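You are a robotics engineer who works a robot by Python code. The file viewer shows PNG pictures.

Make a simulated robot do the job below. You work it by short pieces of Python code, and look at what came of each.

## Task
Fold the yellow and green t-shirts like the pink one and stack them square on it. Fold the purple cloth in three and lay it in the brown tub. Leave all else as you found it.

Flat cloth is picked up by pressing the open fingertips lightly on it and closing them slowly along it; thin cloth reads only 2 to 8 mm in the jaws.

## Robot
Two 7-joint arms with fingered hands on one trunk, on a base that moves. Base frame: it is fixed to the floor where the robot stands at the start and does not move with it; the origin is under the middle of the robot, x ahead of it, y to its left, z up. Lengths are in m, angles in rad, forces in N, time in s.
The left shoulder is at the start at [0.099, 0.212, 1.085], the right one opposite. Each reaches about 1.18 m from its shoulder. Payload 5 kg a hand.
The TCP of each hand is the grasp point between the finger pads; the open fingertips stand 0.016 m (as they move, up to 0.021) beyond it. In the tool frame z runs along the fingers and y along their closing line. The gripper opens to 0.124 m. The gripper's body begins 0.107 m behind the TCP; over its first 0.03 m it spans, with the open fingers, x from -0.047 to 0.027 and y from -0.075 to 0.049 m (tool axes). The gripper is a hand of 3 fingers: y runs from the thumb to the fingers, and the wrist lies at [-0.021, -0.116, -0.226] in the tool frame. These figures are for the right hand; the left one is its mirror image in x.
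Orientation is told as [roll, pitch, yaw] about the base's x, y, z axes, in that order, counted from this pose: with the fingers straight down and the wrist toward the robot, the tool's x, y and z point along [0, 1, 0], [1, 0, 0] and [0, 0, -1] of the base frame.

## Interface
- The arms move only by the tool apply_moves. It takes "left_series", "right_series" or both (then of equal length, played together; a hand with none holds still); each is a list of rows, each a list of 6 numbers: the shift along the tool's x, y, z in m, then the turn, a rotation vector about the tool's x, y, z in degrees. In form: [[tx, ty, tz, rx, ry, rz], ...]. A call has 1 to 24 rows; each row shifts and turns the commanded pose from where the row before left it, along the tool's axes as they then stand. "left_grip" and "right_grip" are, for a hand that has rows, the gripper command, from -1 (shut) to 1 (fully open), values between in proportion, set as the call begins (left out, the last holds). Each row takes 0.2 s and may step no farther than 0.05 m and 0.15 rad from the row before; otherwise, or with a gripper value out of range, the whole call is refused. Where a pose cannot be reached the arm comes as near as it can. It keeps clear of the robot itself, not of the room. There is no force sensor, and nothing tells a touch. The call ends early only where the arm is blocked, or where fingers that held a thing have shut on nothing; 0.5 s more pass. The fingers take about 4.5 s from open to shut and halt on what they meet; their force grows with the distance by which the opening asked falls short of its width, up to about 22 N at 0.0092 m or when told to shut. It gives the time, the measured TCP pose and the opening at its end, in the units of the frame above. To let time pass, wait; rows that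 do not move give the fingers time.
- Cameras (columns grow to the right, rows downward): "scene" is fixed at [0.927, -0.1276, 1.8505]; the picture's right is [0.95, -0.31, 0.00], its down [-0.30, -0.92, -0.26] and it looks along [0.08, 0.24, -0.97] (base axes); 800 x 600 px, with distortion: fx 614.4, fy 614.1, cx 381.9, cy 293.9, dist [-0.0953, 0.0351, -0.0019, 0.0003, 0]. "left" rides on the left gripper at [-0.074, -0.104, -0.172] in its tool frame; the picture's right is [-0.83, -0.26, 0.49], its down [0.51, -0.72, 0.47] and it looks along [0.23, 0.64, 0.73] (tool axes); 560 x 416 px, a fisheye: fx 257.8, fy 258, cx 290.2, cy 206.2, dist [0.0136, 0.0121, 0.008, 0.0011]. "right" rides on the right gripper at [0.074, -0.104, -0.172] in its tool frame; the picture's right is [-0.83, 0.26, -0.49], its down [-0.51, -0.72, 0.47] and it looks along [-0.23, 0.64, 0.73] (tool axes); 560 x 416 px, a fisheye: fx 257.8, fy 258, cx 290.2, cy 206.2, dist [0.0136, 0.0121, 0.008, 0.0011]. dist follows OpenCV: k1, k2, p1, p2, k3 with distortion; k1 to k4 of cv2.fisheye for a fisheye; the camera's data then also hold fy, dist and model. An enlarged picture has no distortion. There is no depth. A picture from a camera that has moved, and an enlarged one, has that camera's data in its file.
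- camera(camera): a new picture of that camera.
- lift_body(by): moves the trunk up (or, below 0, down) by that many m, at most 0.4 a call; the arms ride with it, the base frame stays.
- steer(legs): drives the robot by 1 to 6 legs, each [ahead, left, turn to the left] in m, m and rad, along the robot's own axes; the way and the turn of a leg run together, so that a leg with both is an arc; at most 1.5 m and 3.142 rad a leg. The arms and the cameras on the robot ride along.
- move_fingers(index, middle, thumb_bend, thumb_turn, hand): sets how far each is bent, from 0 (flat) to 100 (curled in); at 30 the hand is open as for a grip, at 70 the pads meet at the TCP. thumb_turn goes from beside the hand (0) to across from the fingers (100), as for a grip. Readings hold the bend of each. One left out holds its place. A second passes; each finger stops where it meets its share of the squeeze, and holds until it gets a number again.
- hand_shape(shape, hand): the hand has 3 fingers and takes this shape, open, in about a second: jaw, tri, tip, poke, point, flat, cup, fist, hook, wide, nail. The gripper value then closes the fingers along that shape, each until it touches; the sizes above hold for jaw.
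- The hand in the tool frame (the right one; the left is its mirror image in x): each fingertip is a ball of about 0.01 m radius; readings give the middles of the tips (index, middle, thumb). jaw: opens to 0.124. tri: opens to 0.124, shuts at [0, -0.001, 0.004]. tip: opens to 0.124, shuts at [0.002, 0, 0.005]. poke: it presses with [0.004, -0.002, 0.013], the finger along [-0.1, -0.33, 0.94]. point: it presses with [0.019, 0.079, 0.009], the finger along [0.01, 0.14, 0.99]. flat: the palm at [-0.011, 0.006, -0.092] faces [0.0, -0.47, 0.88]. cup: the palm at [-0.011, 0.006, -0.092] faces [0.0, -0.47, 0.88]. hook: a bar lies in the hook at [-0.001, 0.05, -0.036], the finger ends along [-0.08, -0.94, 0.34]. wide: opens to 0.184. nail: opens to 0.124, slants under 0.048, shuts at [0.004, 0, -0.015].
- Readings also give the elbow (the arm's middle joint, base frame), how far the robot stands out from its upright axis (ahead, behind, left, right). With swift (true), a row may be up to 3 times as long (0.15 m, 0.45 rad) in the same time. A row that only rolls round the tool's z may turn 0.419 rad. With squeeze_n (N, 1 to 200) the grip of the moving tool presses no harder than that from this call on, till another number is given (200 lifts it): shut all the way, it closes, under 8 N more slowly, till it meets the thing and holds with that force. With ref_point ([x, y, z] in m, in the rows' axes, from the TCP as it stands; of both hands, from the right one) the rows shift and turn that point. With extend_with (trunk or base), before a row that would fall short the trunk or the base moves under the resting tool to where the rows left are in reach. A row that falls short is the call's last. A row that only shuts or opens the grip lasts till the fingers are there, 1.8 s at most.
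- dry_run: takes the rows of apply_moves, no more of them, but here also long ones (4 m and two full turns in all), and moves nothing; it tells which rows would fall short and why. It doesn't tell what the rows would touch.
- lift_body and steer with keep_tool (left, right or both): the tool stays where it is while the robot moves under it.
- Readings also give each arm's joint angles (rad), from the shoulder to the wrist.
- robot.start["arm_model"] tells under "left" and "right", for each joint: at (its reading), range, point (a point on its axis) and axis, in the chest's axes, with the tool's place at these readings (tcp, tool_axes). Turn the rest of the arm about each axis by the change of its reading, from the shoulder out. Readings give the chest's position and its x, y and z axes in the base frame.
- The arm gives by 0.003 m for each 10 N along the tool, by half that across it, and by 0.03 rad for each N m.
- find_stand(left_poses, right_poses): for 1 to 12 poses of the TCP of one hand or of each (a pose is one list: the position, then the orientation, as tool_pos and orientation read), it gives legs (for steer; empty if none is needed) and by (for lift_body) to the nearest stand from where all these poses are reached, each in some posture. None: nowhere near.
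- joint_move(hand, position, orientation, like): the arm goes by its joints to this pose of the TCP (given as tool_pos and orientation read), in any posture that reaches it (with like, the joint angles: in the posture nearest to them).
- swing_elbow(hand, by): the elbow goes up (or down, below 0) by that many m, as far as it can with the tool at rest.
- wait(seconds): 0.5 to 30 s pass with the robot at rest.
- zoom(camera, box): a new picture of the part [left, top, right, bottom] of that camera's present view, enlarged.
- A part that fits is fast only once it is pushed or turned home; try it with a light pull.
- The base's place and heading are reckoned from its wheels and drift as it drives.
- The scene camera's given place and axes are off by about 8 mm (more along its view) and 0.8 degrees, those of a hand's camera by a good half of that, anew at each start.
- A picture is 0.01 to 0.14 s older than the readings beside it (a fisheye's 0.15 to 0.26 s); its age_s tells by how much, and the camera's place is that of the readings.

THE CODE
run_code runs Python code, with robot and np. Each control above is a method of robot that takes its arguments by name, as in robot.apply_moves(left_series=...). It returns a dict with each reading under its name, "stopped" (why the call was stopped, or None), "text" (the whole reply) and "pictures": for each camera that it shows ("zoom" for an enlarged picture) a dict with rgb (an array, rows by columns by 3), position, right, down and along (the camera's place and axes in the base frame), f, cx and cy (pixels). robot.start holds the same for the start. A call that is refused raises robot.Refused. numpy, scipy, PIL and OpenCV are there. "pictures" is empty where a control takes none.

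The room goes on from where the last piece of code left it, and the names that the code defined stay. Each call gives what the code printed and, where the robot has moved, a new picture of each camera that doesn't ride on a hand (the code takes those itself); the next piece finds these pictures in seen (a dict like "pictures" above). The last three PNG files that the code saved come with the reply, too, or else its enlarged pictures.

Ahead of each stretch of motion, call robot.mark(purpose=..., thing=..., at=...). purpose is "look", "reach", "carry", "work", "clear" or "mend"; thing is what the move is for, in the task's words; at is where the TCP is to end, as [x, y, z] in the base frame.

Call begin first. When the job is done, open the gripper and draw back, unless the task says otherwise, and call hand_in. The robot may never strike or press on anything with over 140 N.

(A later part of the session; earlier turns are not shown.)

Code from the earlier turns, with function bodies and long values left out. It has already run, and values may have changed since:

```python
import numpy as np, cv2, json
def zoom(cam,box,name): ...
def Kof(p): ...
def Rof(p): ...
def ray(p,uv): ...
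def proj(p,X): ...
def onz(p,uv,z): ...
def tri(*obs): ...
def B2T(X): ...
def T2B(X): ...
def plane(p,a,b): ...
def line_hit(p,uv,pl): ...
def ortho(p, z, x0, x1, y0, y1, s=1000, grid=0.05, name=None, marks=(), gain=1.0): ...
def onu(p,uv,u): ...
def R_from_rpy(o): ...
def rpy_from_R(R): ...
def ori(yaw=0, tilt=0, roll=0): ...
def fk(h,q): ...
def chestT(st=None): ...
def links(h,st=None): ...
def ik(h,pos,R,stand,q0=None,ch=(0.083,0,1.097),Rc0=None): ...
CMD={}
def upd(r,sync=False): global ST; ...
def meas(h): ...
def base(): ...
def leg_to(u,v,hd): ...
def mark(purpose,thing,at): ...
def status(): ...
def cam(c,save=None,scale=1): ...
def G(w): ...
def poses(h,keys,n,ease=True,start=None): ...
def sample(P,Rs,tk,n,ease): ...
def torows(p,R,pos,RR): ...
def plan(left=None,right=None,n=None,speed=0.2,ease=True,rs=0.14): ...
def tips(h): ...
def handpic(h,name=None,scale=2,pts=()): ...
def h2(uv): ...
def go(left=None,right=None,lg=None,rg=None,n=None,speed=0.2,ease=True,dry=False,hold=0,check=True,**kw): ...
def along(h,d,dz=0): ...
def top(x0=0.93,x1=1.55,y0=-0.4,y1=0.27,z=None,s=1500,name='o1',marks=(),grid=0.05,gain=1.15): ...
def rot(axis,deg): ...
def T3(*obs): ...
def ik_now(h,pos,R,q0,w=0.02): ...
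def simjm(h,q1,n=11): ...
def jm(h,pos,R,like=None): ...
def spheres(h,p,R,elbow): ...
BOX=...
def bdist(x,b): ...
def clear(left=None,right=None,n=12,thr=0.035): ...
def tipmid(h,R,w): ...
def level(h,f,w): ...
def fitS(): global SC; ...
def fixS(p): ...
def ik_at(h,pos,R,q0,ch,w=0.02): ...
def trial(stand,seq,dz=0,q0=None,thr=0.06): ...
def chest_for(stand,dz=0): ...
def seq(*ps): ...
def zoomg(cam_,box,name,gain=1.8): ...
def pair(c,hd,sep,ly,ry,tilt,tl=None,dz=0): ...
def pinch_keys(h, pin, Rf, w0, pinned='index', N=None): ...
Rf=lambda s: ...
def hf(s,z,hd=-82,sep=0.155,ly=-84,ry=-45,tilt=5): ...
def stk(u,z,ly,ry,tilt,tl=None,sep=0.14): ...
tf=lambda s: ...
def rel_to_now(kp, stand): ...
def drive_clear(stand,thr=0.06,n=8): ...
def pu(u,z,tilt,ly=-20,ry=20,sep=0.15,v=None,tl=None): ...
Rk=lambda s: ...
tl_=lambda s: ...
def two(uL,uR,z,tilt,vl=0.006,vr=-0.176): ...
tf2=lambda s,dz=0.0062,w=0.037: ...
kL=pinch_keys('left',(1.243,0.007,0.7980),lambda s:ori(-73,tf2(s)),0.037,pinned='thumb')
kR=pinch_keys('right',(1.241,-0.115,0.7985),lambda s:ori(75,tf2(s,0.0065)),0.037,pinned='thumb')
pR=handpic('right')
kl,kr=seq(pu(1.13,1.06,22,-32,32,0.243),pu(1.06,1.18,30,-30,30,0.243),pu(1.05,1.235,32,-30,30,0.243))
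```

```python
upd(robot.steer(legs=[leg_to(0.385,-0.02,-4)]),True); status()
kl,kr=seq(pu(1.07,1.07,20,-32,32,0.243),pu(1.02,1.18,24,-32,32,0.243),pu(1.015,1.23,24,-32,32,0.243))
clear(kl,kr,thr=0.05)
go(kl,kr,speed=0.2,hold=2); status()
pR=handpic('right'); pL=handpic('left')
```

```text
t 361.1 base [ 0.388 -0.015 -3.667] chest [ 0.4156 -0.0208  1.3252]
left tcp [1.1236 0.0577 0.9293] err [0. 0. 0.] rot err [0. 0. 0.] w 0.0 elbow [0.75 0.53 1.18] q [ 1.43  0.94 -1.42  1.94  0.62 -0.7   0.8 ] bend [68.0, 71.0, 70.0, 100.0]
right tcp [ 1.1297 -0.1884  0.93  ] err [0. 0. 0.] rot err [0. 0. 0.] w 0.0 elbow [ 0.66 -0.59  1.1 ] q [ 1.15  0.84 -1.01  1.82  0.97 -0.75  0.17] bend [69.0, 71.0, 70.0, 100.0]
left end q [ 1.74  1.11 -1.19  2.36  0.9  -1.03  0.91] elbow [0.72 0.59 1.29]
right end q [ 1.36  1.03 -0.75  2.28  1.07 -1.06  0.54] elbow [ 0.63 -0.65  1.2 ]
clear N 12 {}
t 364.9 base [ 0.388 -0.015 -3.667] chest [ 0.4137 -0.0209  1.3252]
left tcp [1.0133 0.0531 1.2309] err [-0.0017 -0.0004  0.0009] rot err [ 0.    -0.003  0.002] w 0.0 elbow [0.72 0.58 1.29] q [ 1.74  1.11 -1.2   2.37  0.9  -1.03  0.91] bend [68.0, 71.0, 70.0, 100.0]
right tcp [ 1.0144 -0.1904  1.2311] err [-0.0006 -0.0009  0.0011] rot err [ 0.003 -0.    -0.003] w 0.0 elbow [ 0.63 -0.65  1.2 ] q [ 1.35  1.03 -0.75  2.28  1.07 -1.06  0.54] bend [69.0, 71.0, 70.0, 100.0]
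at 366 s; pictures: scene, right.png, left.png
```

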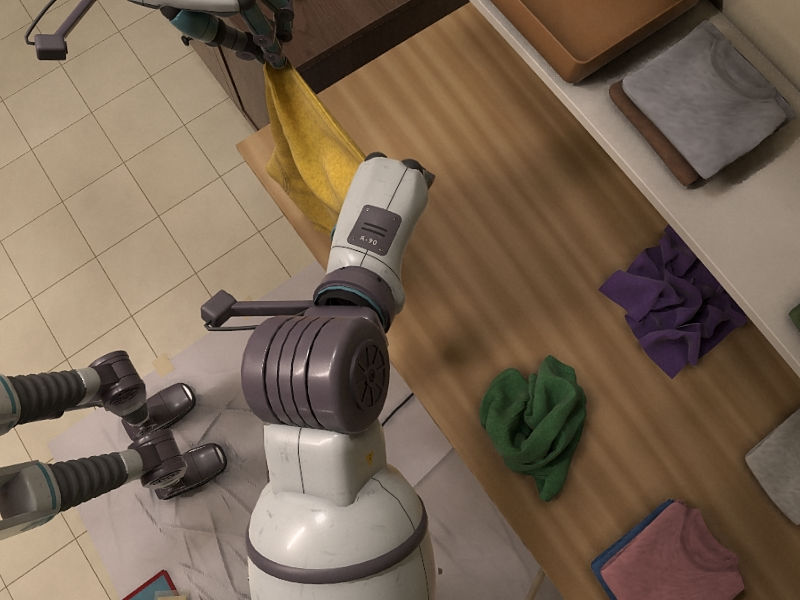

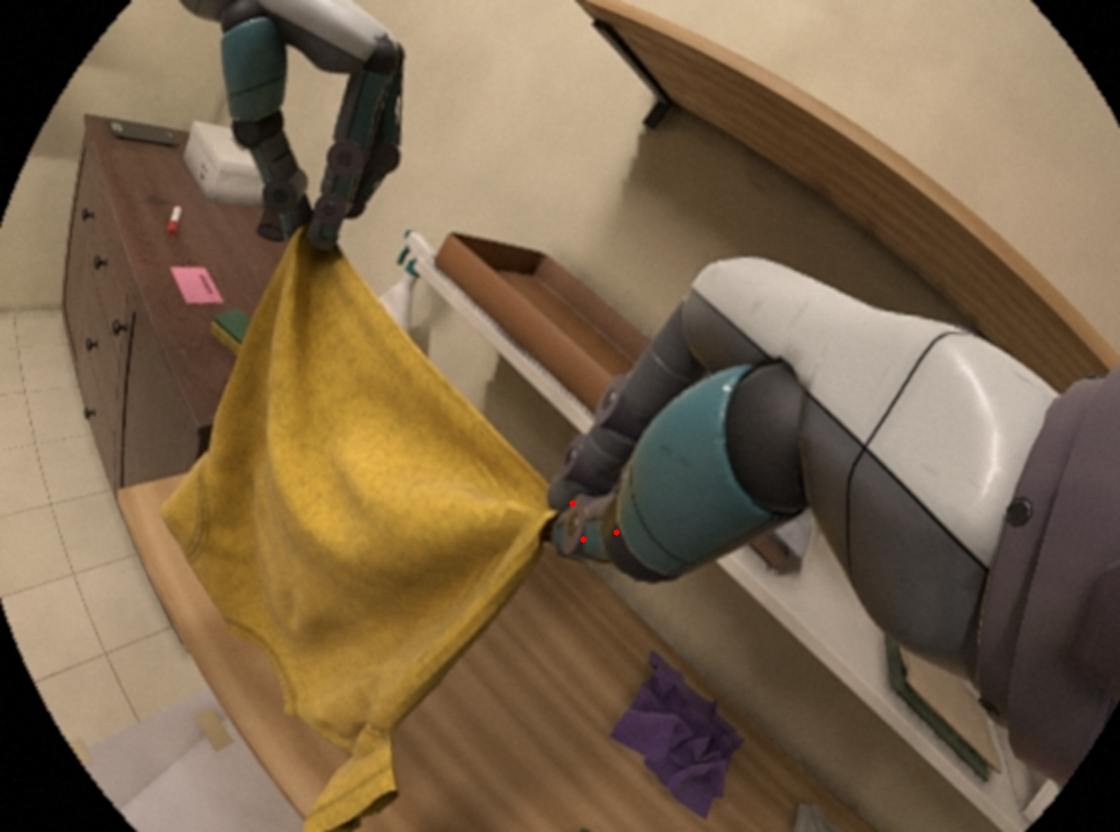

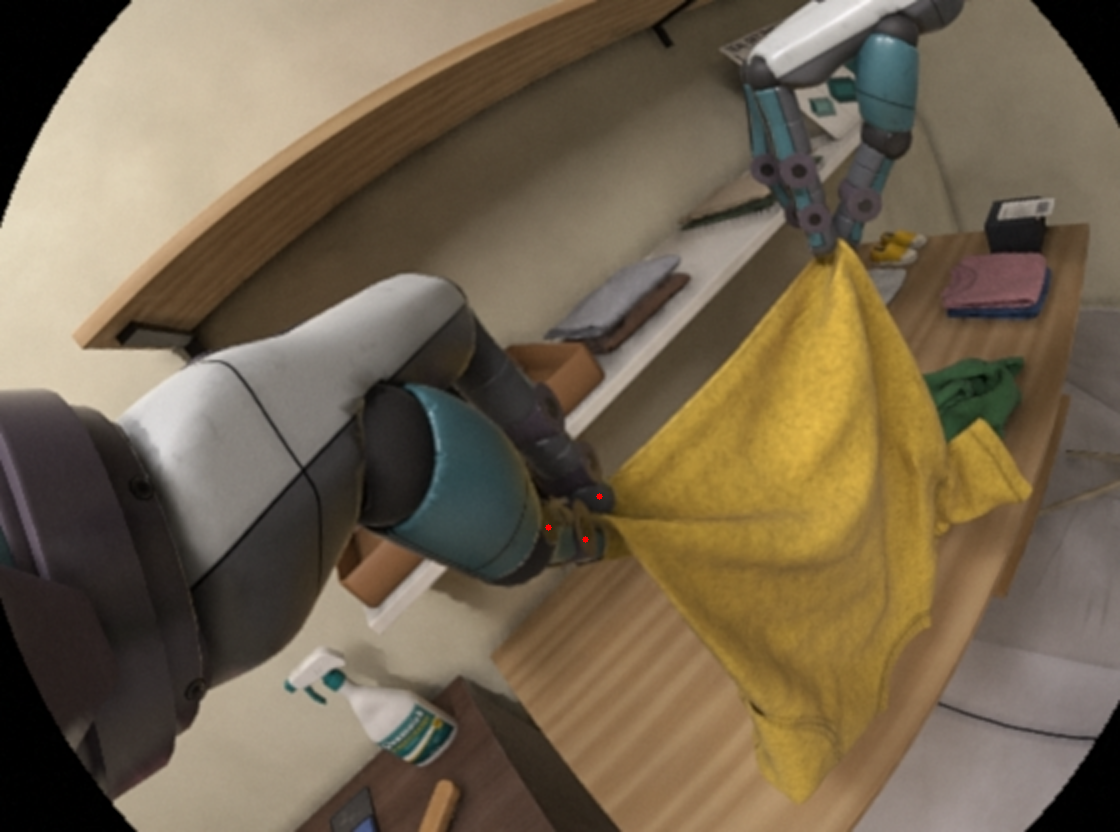

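```python
kl,kr=seq(pu(0.995,1.155,22,-32,32,0.243),pu(1.03,1.105,22,-32,32,0.243),pu(1.16,0.985,20,-34,34,0.243),pu(1.275,0.87,16,-36,36,0.243),pu(1.318,0.822,12,-38,38,0.243))
clear(kl,kr,thr=0.05)
go(kl,kr,speed=0.16); status()
top(0.90,1.40,-0.35,0.25); pR=handpic('right'); pL=handpic('left')
```

```text
left end q [ 1.54  0.58 -1.6   1.13  1.4  -0.38 -0.02] elbow [0.85 0.39 1.17]
right end q [ 1.3   0.44 -1.04  0.99  1.36 -0.67 -0.49] elbow [ 0.79 -0.43  1.08]
clear N 14 {}
t 371.2 base [ 0.388 -0.015 -3.667] chest [ 0.4136 -0.0208  1.3251]
left tcp [1.3173 0.0536 0.822 ] err [-0.0007  0.0001 -0.    ] rot err [-0.005 -0.003 -0.001] w 0.0 elbow [0.86 0.39 1.18] q [ 1.57  0.58 -1.68  1.13  1.44 -0.34 -0.01] bend [68.0, 71.0, 70.0, 100.0]
right tcp [ 1.3181 -0.1902  0.8227] err [ 0.0001 -0.0007  0.0007] rot err [-0.001 -0.002 -0.002] w 0.0 elbow [ 0.79 -0.43  1.09] q [ 1.31  0.44 -1.05  0.99  1.36 -0.66 -0.48] bend [69.0, 71.0, 70.0, 100.0]
at 373 s; pictures: scene, o1.png, right.png, left.png
```

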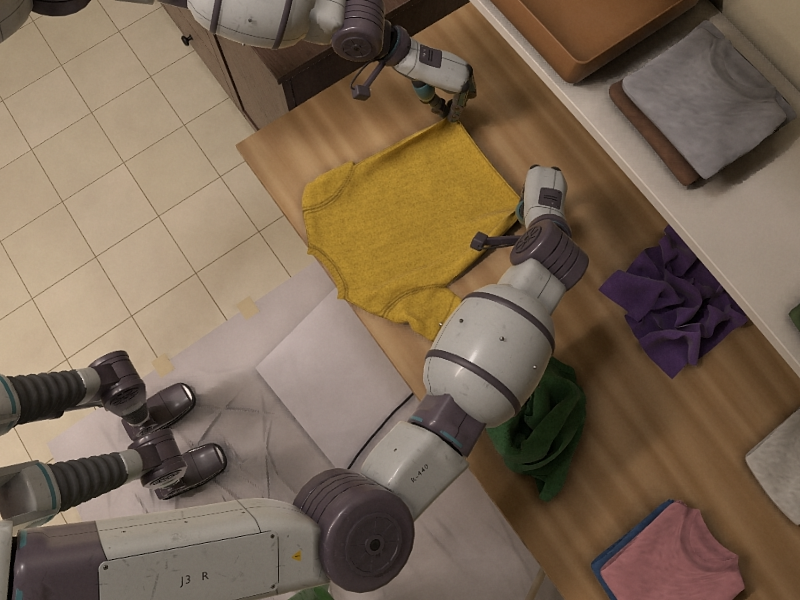

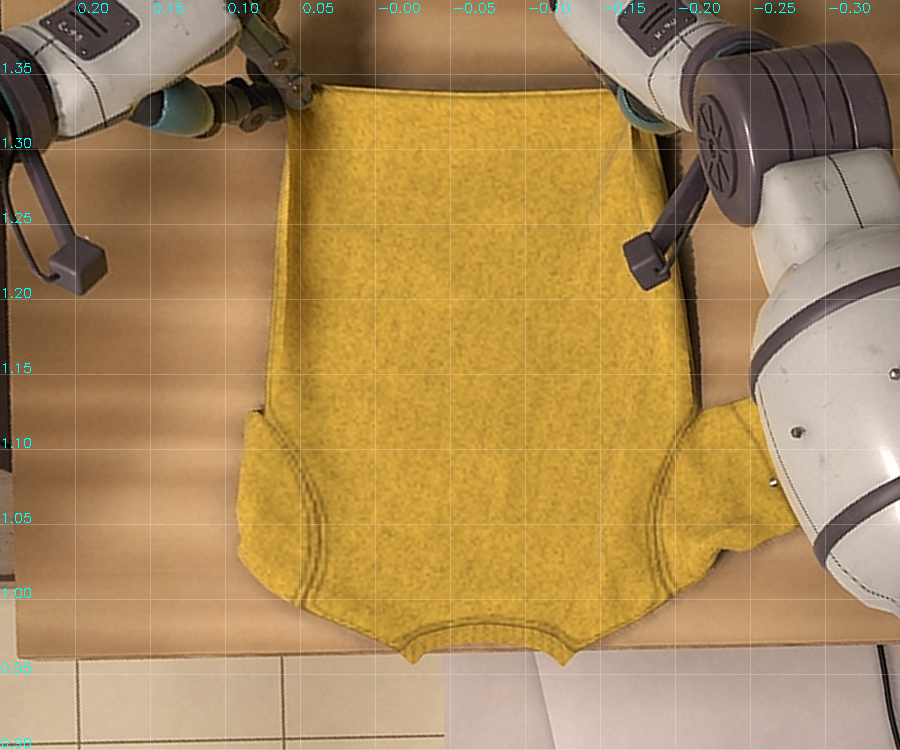

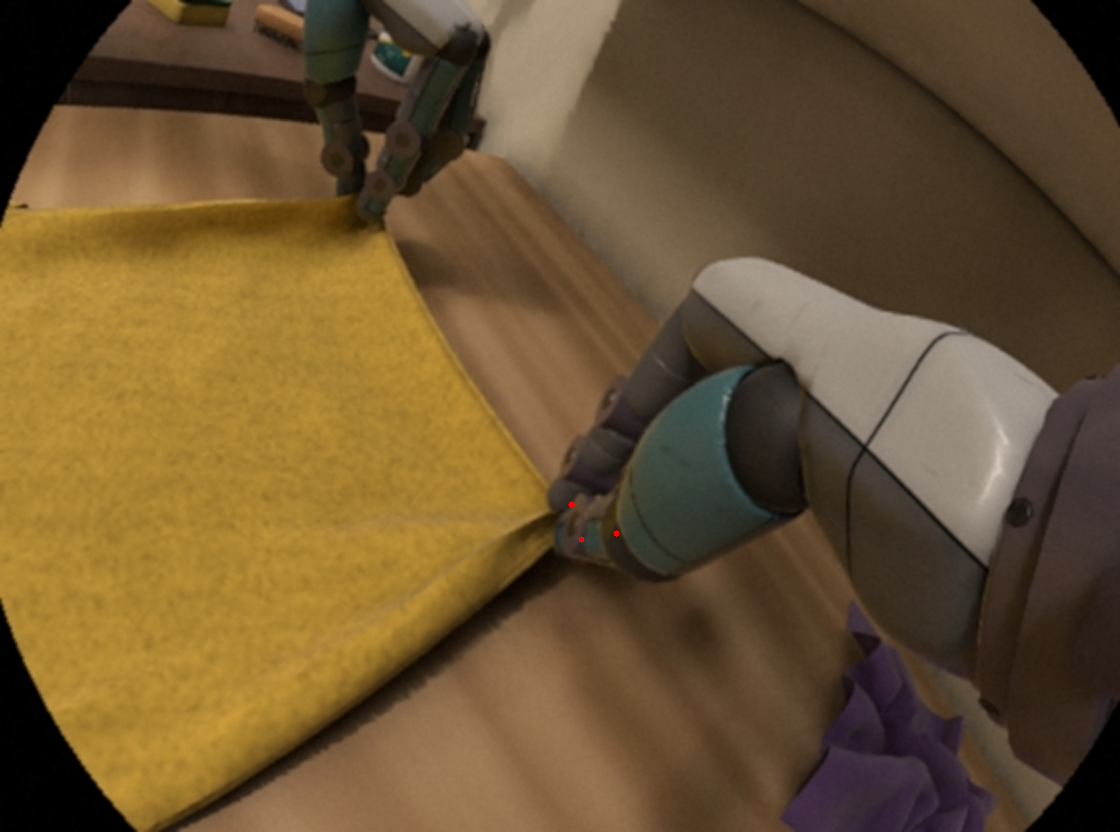

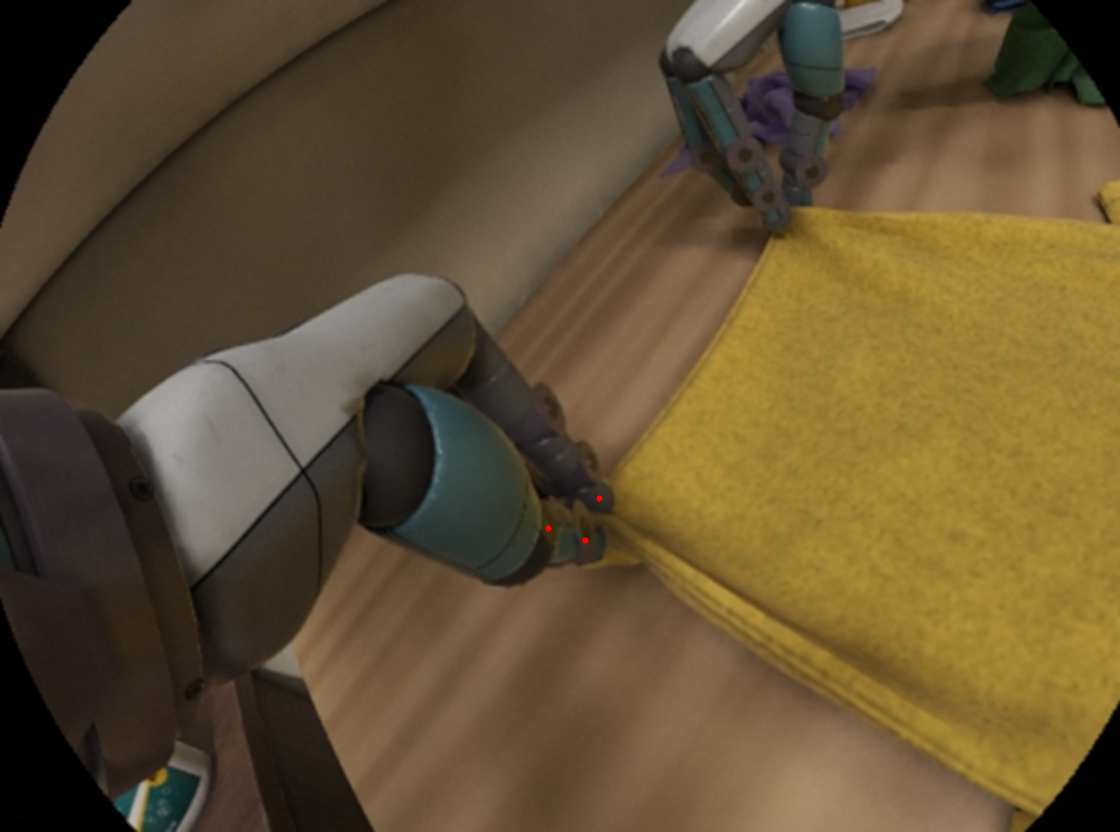

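```python
def lean(R,deg): return rot([0,1,0],-deg)@R
mark('work','yellow t-shirt',(1.303,-0.036,0.81))
kl=[((1.314,0.03,0.838),lean(ori(-45,6),5)),((1.31,0.0,0.841),lean(ori(-55,-3),10)),((1.306,-0.022,0.83),lean(ori(-62,-10),14)),((1.304,-0.036,0.811),lean(ori(-65,-15),16))]
clear(kl,None,thr=0.05)
go(kl,None,speed=0.08); status()
top(0.90,1.40,-0.35,0.25); pR=handpic('right'); pL=handpic('left')
```

```text
left end q [ 1.66  0.32 -1.77  0.97  1.49 -0.66 -0.41] elbow [0.9  0.28 1.2 ]
right end q [ 1.31  0.44 -1.05  0.99  1.36 -0.66 -0.48] elbow [ 0.79 -0.43  1.08]
clear N 12 {('LR', 'knuckle', 'knuckle'): (0.044, 11)}
t 375.4 base [ 0.388 -0.015 -3.667] chest [ 0.4136 -0.0209  1.3253]
left tcp [ 1.3028 -0.0369  0.8114] err [-0.0012 -0.0009  0.0004] rot err [-0.002 -0.004  0.   ] w 0.0 elbow [0.9  0.28 1.2 ] q [ 1.66  0.32 -1.78  0.98  1.48 -0.65 -0.4 ] bend [68.0, 71.0, 70.0, 100.0]
right tcp [ 1.318  -0.19    0.8224] err [ 0.     -0.0005  0.0004] rot err [-0.001 -0.002 -0.002] w 0.0 elbow [ 0.79 -0.44  1.09] q [ 1.31  0.44 -1.07  0.99  1.38 -0.65 -0.48] bend [69.0, 71.0, 70.0, 100.0]
at 377 s; pictures: scene, o1.png, right.png, left.png
```

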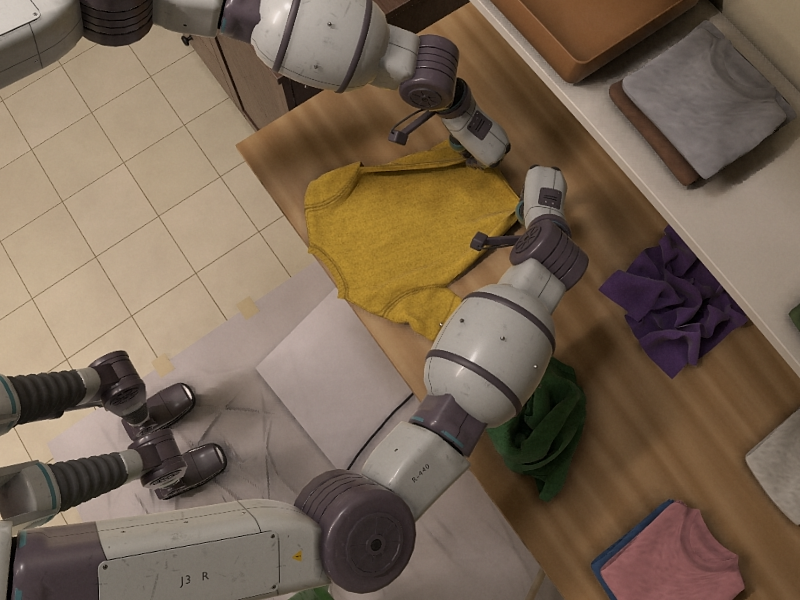

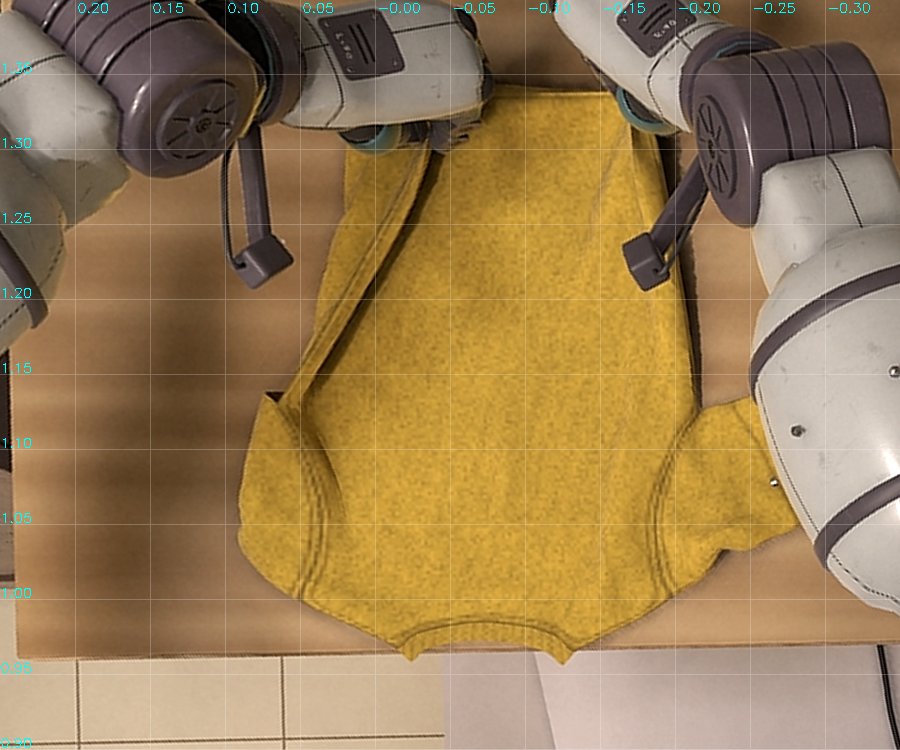

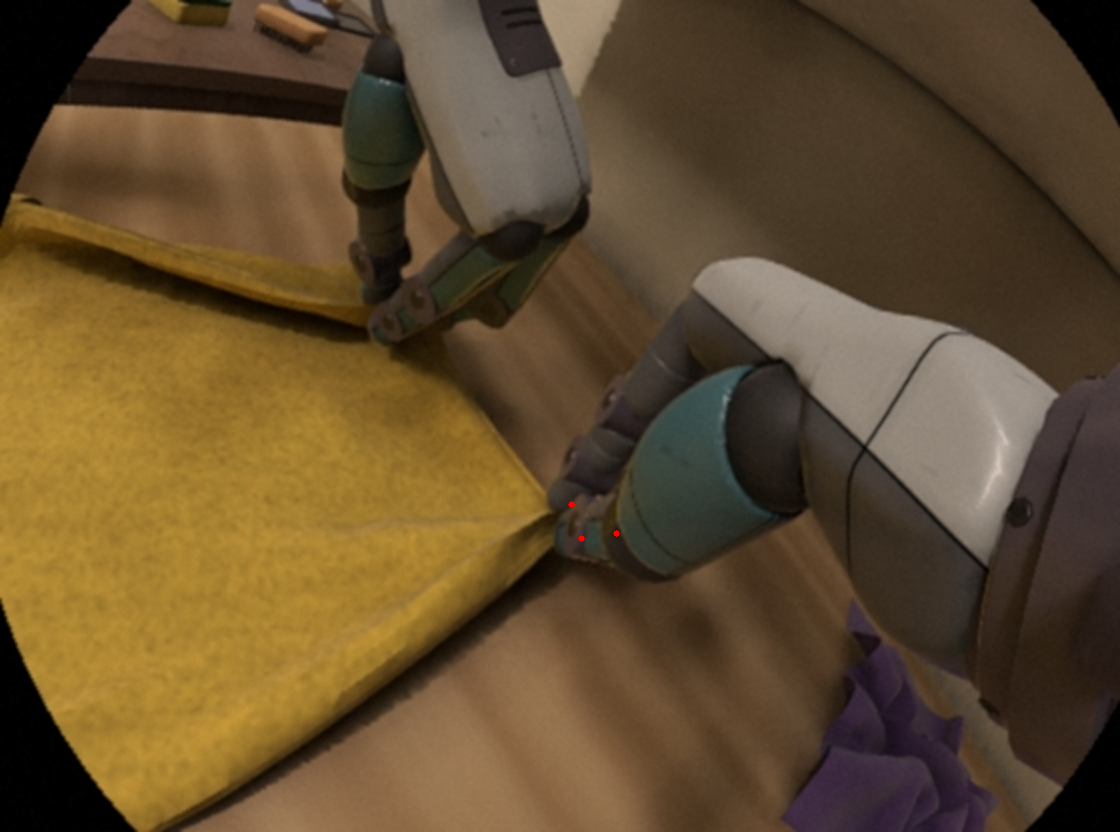

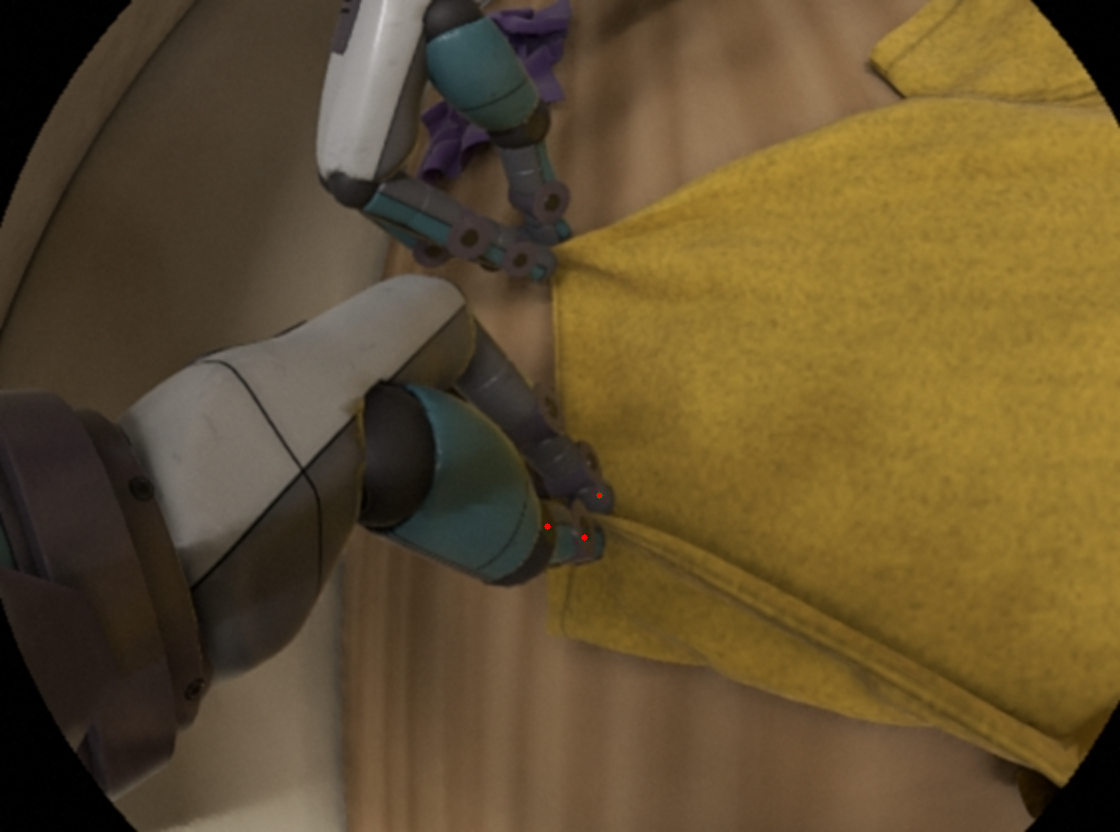

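```python
import inspect
status()
top(0.9,1.42,-0.4,0.25)
```

```text
t 375.4 base [ 0.388 -0.015 -3.667] chest [ 0.4136 -0.0209  1.3253]
left tcp [ 1.3028 -0.0369  0.8114] err [-0.0012 -0.0009  0.0004] rot err [-0.002 -0.004  0.   ] w 0.0 elbow [0.9  0.28 1.2 ] q [ 1.66  0.32 -1.78  0.98  1.48 -0.65 -0.4 ] bend [68.0, 71.0, 70.0, 100.0]
right tcp [ 1.318  -0.19    0.8224] err [ 0.     -0.0005  0.0004] rot err [-0.001 -0.002 -0.002] w 0.0 elbow [ 0.79 -0.44  1.09] q [ 1.31  0.44 -1.07  0.99  1.38 -0.65 -0.48] bend [69.0, 71.0, 70.0, 100.0]
at 379 s; pictures: o1.png
```

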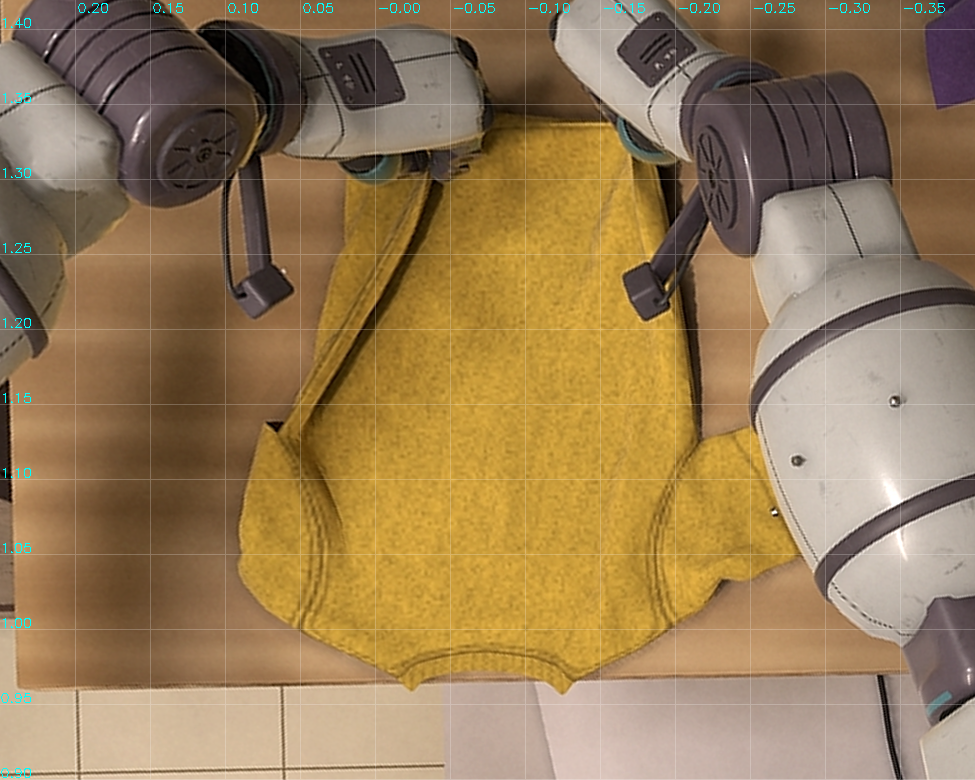

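```python
pl=handpic('left'); pr=handpic('right'); print(tips('left'),tips('right')); print(BOX)
```

```text
[[ 1.2969 -0.0467  0.8028]
 [ 1.3183 -0.034   0.8115]
 [ 1.2999 -0.0285  0.8086]] [[ 1.3185 -0.18    0.8174]
 [ 1.3316 -0.2002  0.8166]
 [ 1.3127 -0.1949  0.8164]]
{'shelf': ([1.338, -2, 1.09], [1.6, 0.25, 1.112]), 'table': ([0.962, -1.08, 0.73], [1.6, 0.25, 0.772]), 'wall': ([1.59, -3, 0], [2, 3, 3]), 'dresser': ([1.08, 0.3, 0], [1.6, 1.3, 0.81]), 'pole': ([0.775, -1.013, 0], [0.795, -0.993, 2.2]), 'chair': ([0.15, -0.95, 0], [0.62, -0.45, 0.82]), 'printer': ([1.04, -1.08, 0.77], [1.2, -0.95, 0.87]), 'tub': ([1.345, -0.15, 1.11], [1.58, 0.24, 1.162]), 'shelfstack': ([1.37, -0.37, 1.11], [1.58, -0.16, 1.16]), 'upper': ([1.31, -2, 1.47], [1.6, 0.3, 1.52])}
at 382 s; pictures: left.png, right.png
```

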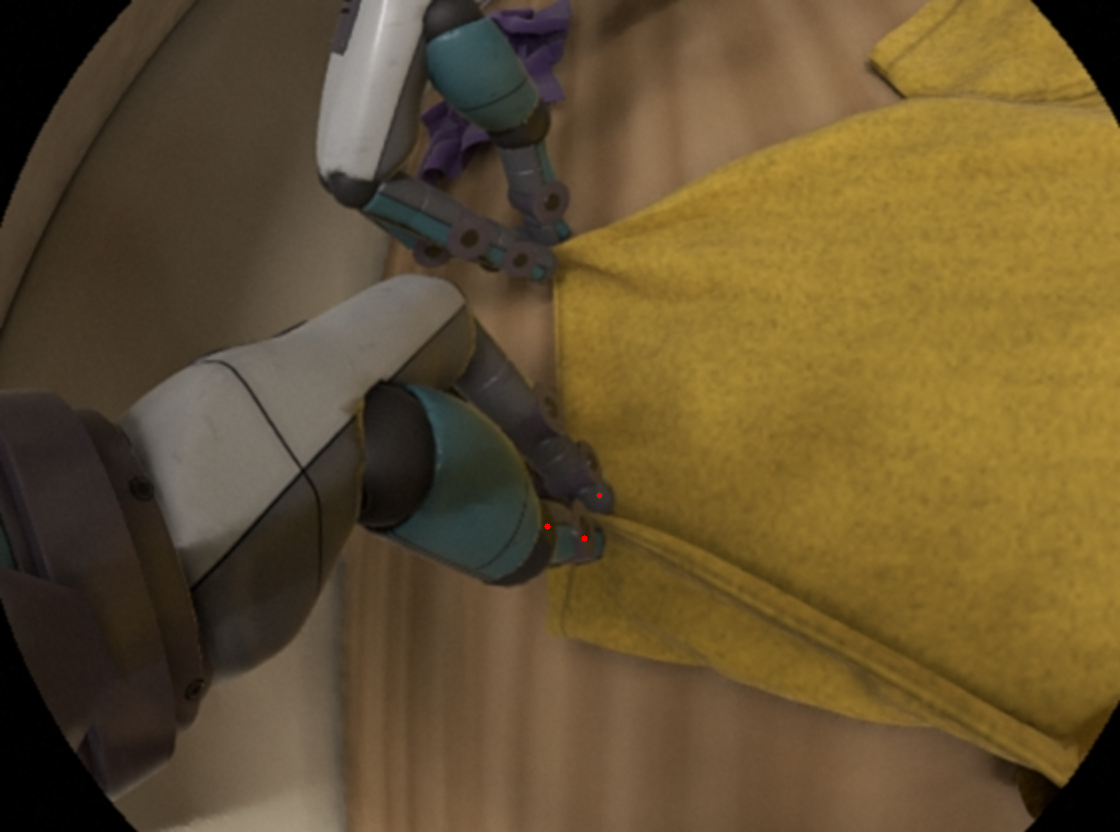

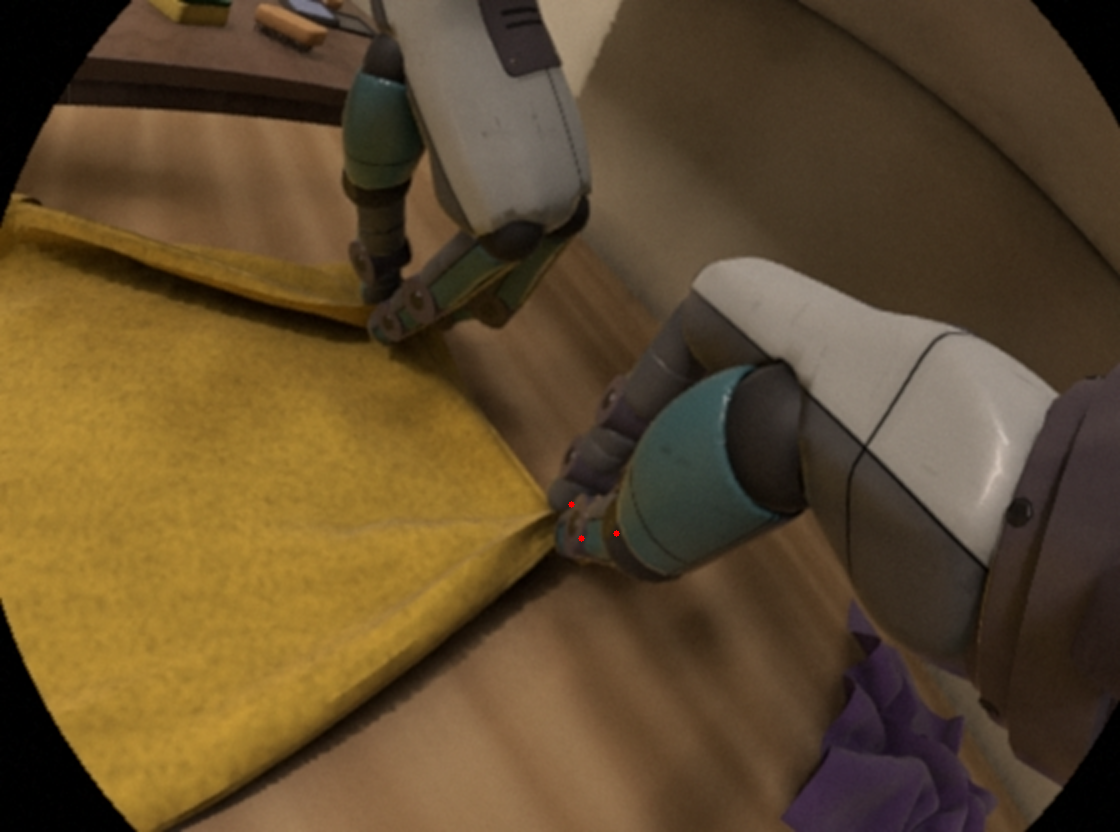

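```python
RL=CMD['left'][1]
kl=[(np.array([1.303,-0.058,0.811]),RL),(np.array([1.306,-0.072,0.812]),RL)]
clear(kl,None,n=4,thr=0.04)
```

```text
left end q [ 1.66  0.25 -1.77  0.91  1.49 -0.67 -0.4 ] elbow [0.91 0.24 1.2 ]
right end q [ 1.31  0.45 -1.07  0.99  1.38 -0.65 -0.48] elbow [ 0.79 -0.44  1.09]
clear N 4 {('LR', 'knuckle', 'knuckle'): (0.01, 3)}
at 382 s; pictures: none, as the robot has not moved
```

```python
mark('work','yellow t-shirt: left side fold at the hem',(1.303,-0.056,0.810))
go([(np.array([1.303,-0.056,0.810]),RL)],None,n=3)
mark('clear','yellow t-shirt: left hem corner',(1.305,-0.05,0.86))
go([(np.array([1.306,-0.066,0.812]),RL)],None,lg=G(0.026),n=4,hold=1)
pr=handpic('right'); pl=handpic('left'); status()
```

```text
t 385.6 base [ 0.388 -0.015 -3.667] chest [ 0.4136 -0.0208  1.3252]
left tcp [ 1.3053 -0.0665  0.8138] err [-0.0007 -0.0005  0.0018] rot err [-0.002 -0.004  0.   ] w 0.0257 elbow [0.91 0.25 1.2 ] q [ 1.67  0.27 -1.79  0.94  1.49 -0.65 -0.39] bend [62.0, 61.0, 62.0, 100.0]
right tcp [ 1.3181 -0.19    0.8225] err [ 0.0001 -0.0005  0.0005] rot err [-0.001 -0.002 -0.002] w 0.0 elbow [ 0.79 -0.44  1.09] q [ 1.31  0.44 -1.07  0.99  1.38 -0.65 -0.48] bend [69.0, 71.0, 70.0, 100.0]
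at 386 s; pictures: scene, right.png, left.png
```

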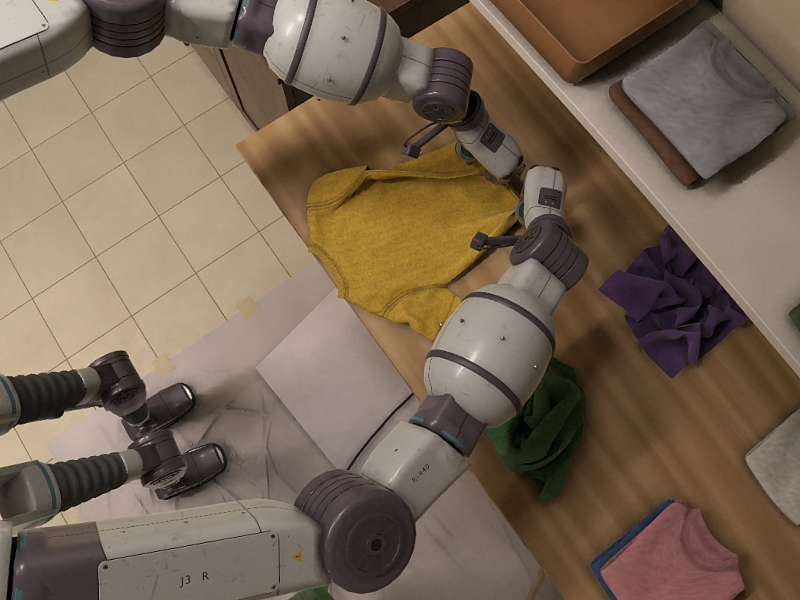

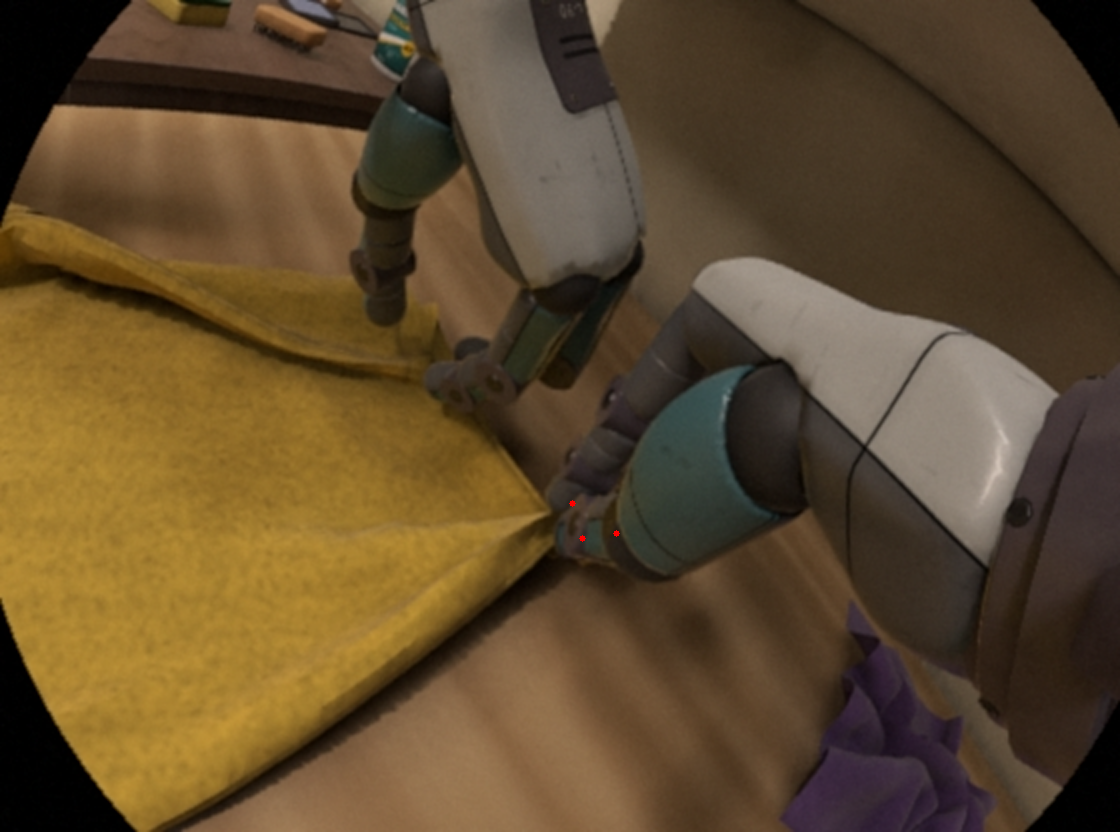

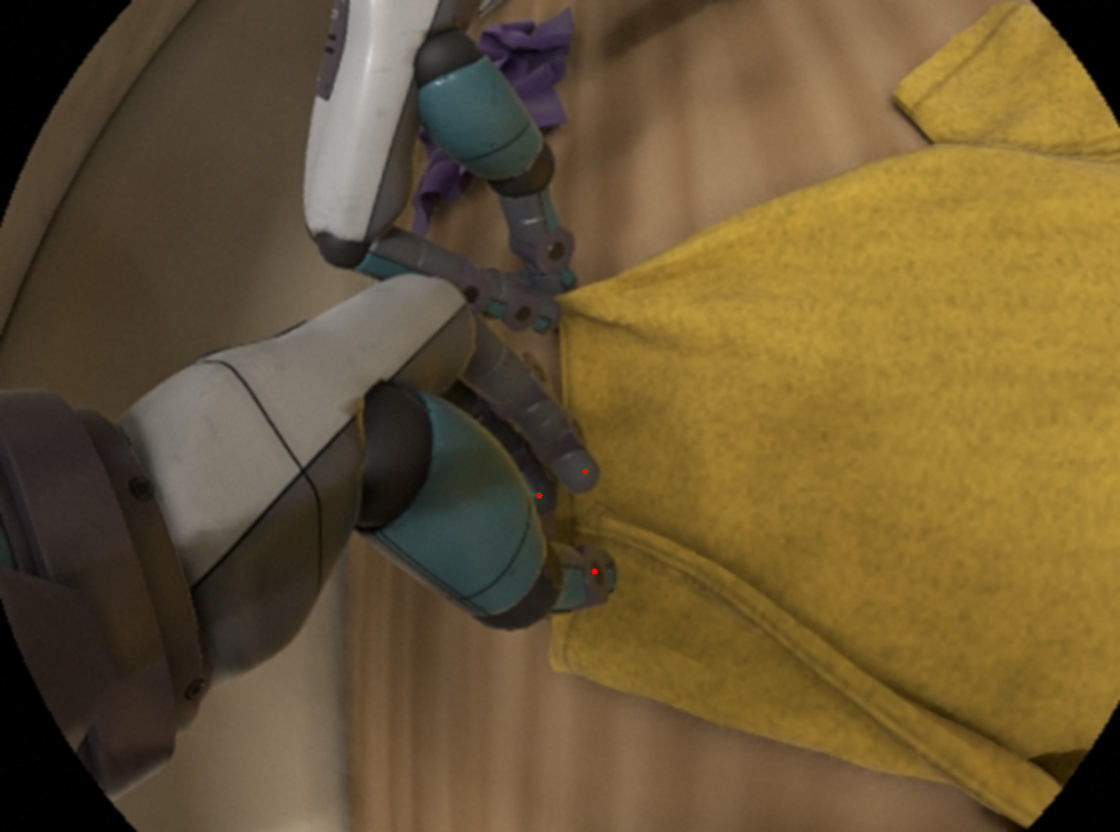

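```python
A=np.array
kl=[(A([1.295,-0.055,0.85]),RL),(A([1.22,0.0,0.88]),ori(-68,-5)),(A([1.13,0.05,0.88]),ori(-70,0)),(A([1.07,0.075,0.865]),ori(-70,0))]
kr=[(A([1.318,-0.189,0.825]),ori(40,11)),(A([1.312,-0.162,0.84]),lean(ori(52,0),6)),(A([1.306,-0.122,0.83]),lean(ori(60,-10),12)),(A([1.303,-0.096,0.81]),lean(ori(65,-15),16))]
clear(kl,kr,n=14,thr=0.04)
go(kl,kr,n=14,dry=True)
```

```text
left end q [ 1.65  0.89 -1.72  1.75  1.59 -0.65 -0.4 ] elbow [0.79 0.52 1.23]
right end q [ 1.45  0.25 -1.28  0.89  1.23 -0.88 -0.69] elbow [ 0.84 -0.35  1.12]
clear N 14 {('LR', 'knuckle', 'knuckle'): (0.015, 0)}
N 14 ['every row is in reach']
at 389 s; pictures: scene
```

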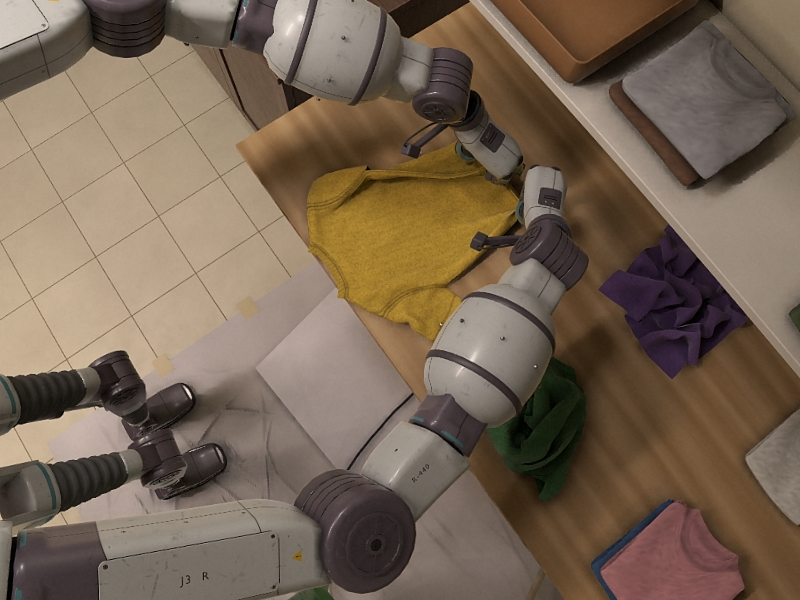

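```python
mark('work','yellow t-shirt: right side fold at the hem',(1.303,-0.096,0.81))
go(kl,kr,n=14,lg=G(0.036))
top(0.9,1.42,-0.4,0.25); pl=handpic('left'); pr=handpic('right'); status()
```

```text
t 392.4 base [ 0.388 -0.015 -3.667] chest [ 0.4132 -0.0207  1.3259]
left tcp [1.0688 0.0748 0.8667] err [-0.0012 -0.0002  0.0017] rot err [ 0.001 -0.005  0.001] w 0.0341 elbow [0.78 0.52 1.23] q [ 1.64  0.9  -1.72  1.76  1.58 -0.65 -0.39] bend [58.0, 58.0, 59.0, 100.0]
right tcp [ 1.3027 -0.0963  0.8106] err [-0.0003 -0.0003  0.0006] rot err [ 0.001 -0.004 -0.   ] w 0.0 elbow [ 0.84 -0.35  1.12] q [ 1.44  0.26 -1.26  0.9   1.22 -0.88 -0.69] bend [69.0, 71.0, 70.0, 100.0]
at 394 s; pictures: scene, o1.png, left.png, right.png
```

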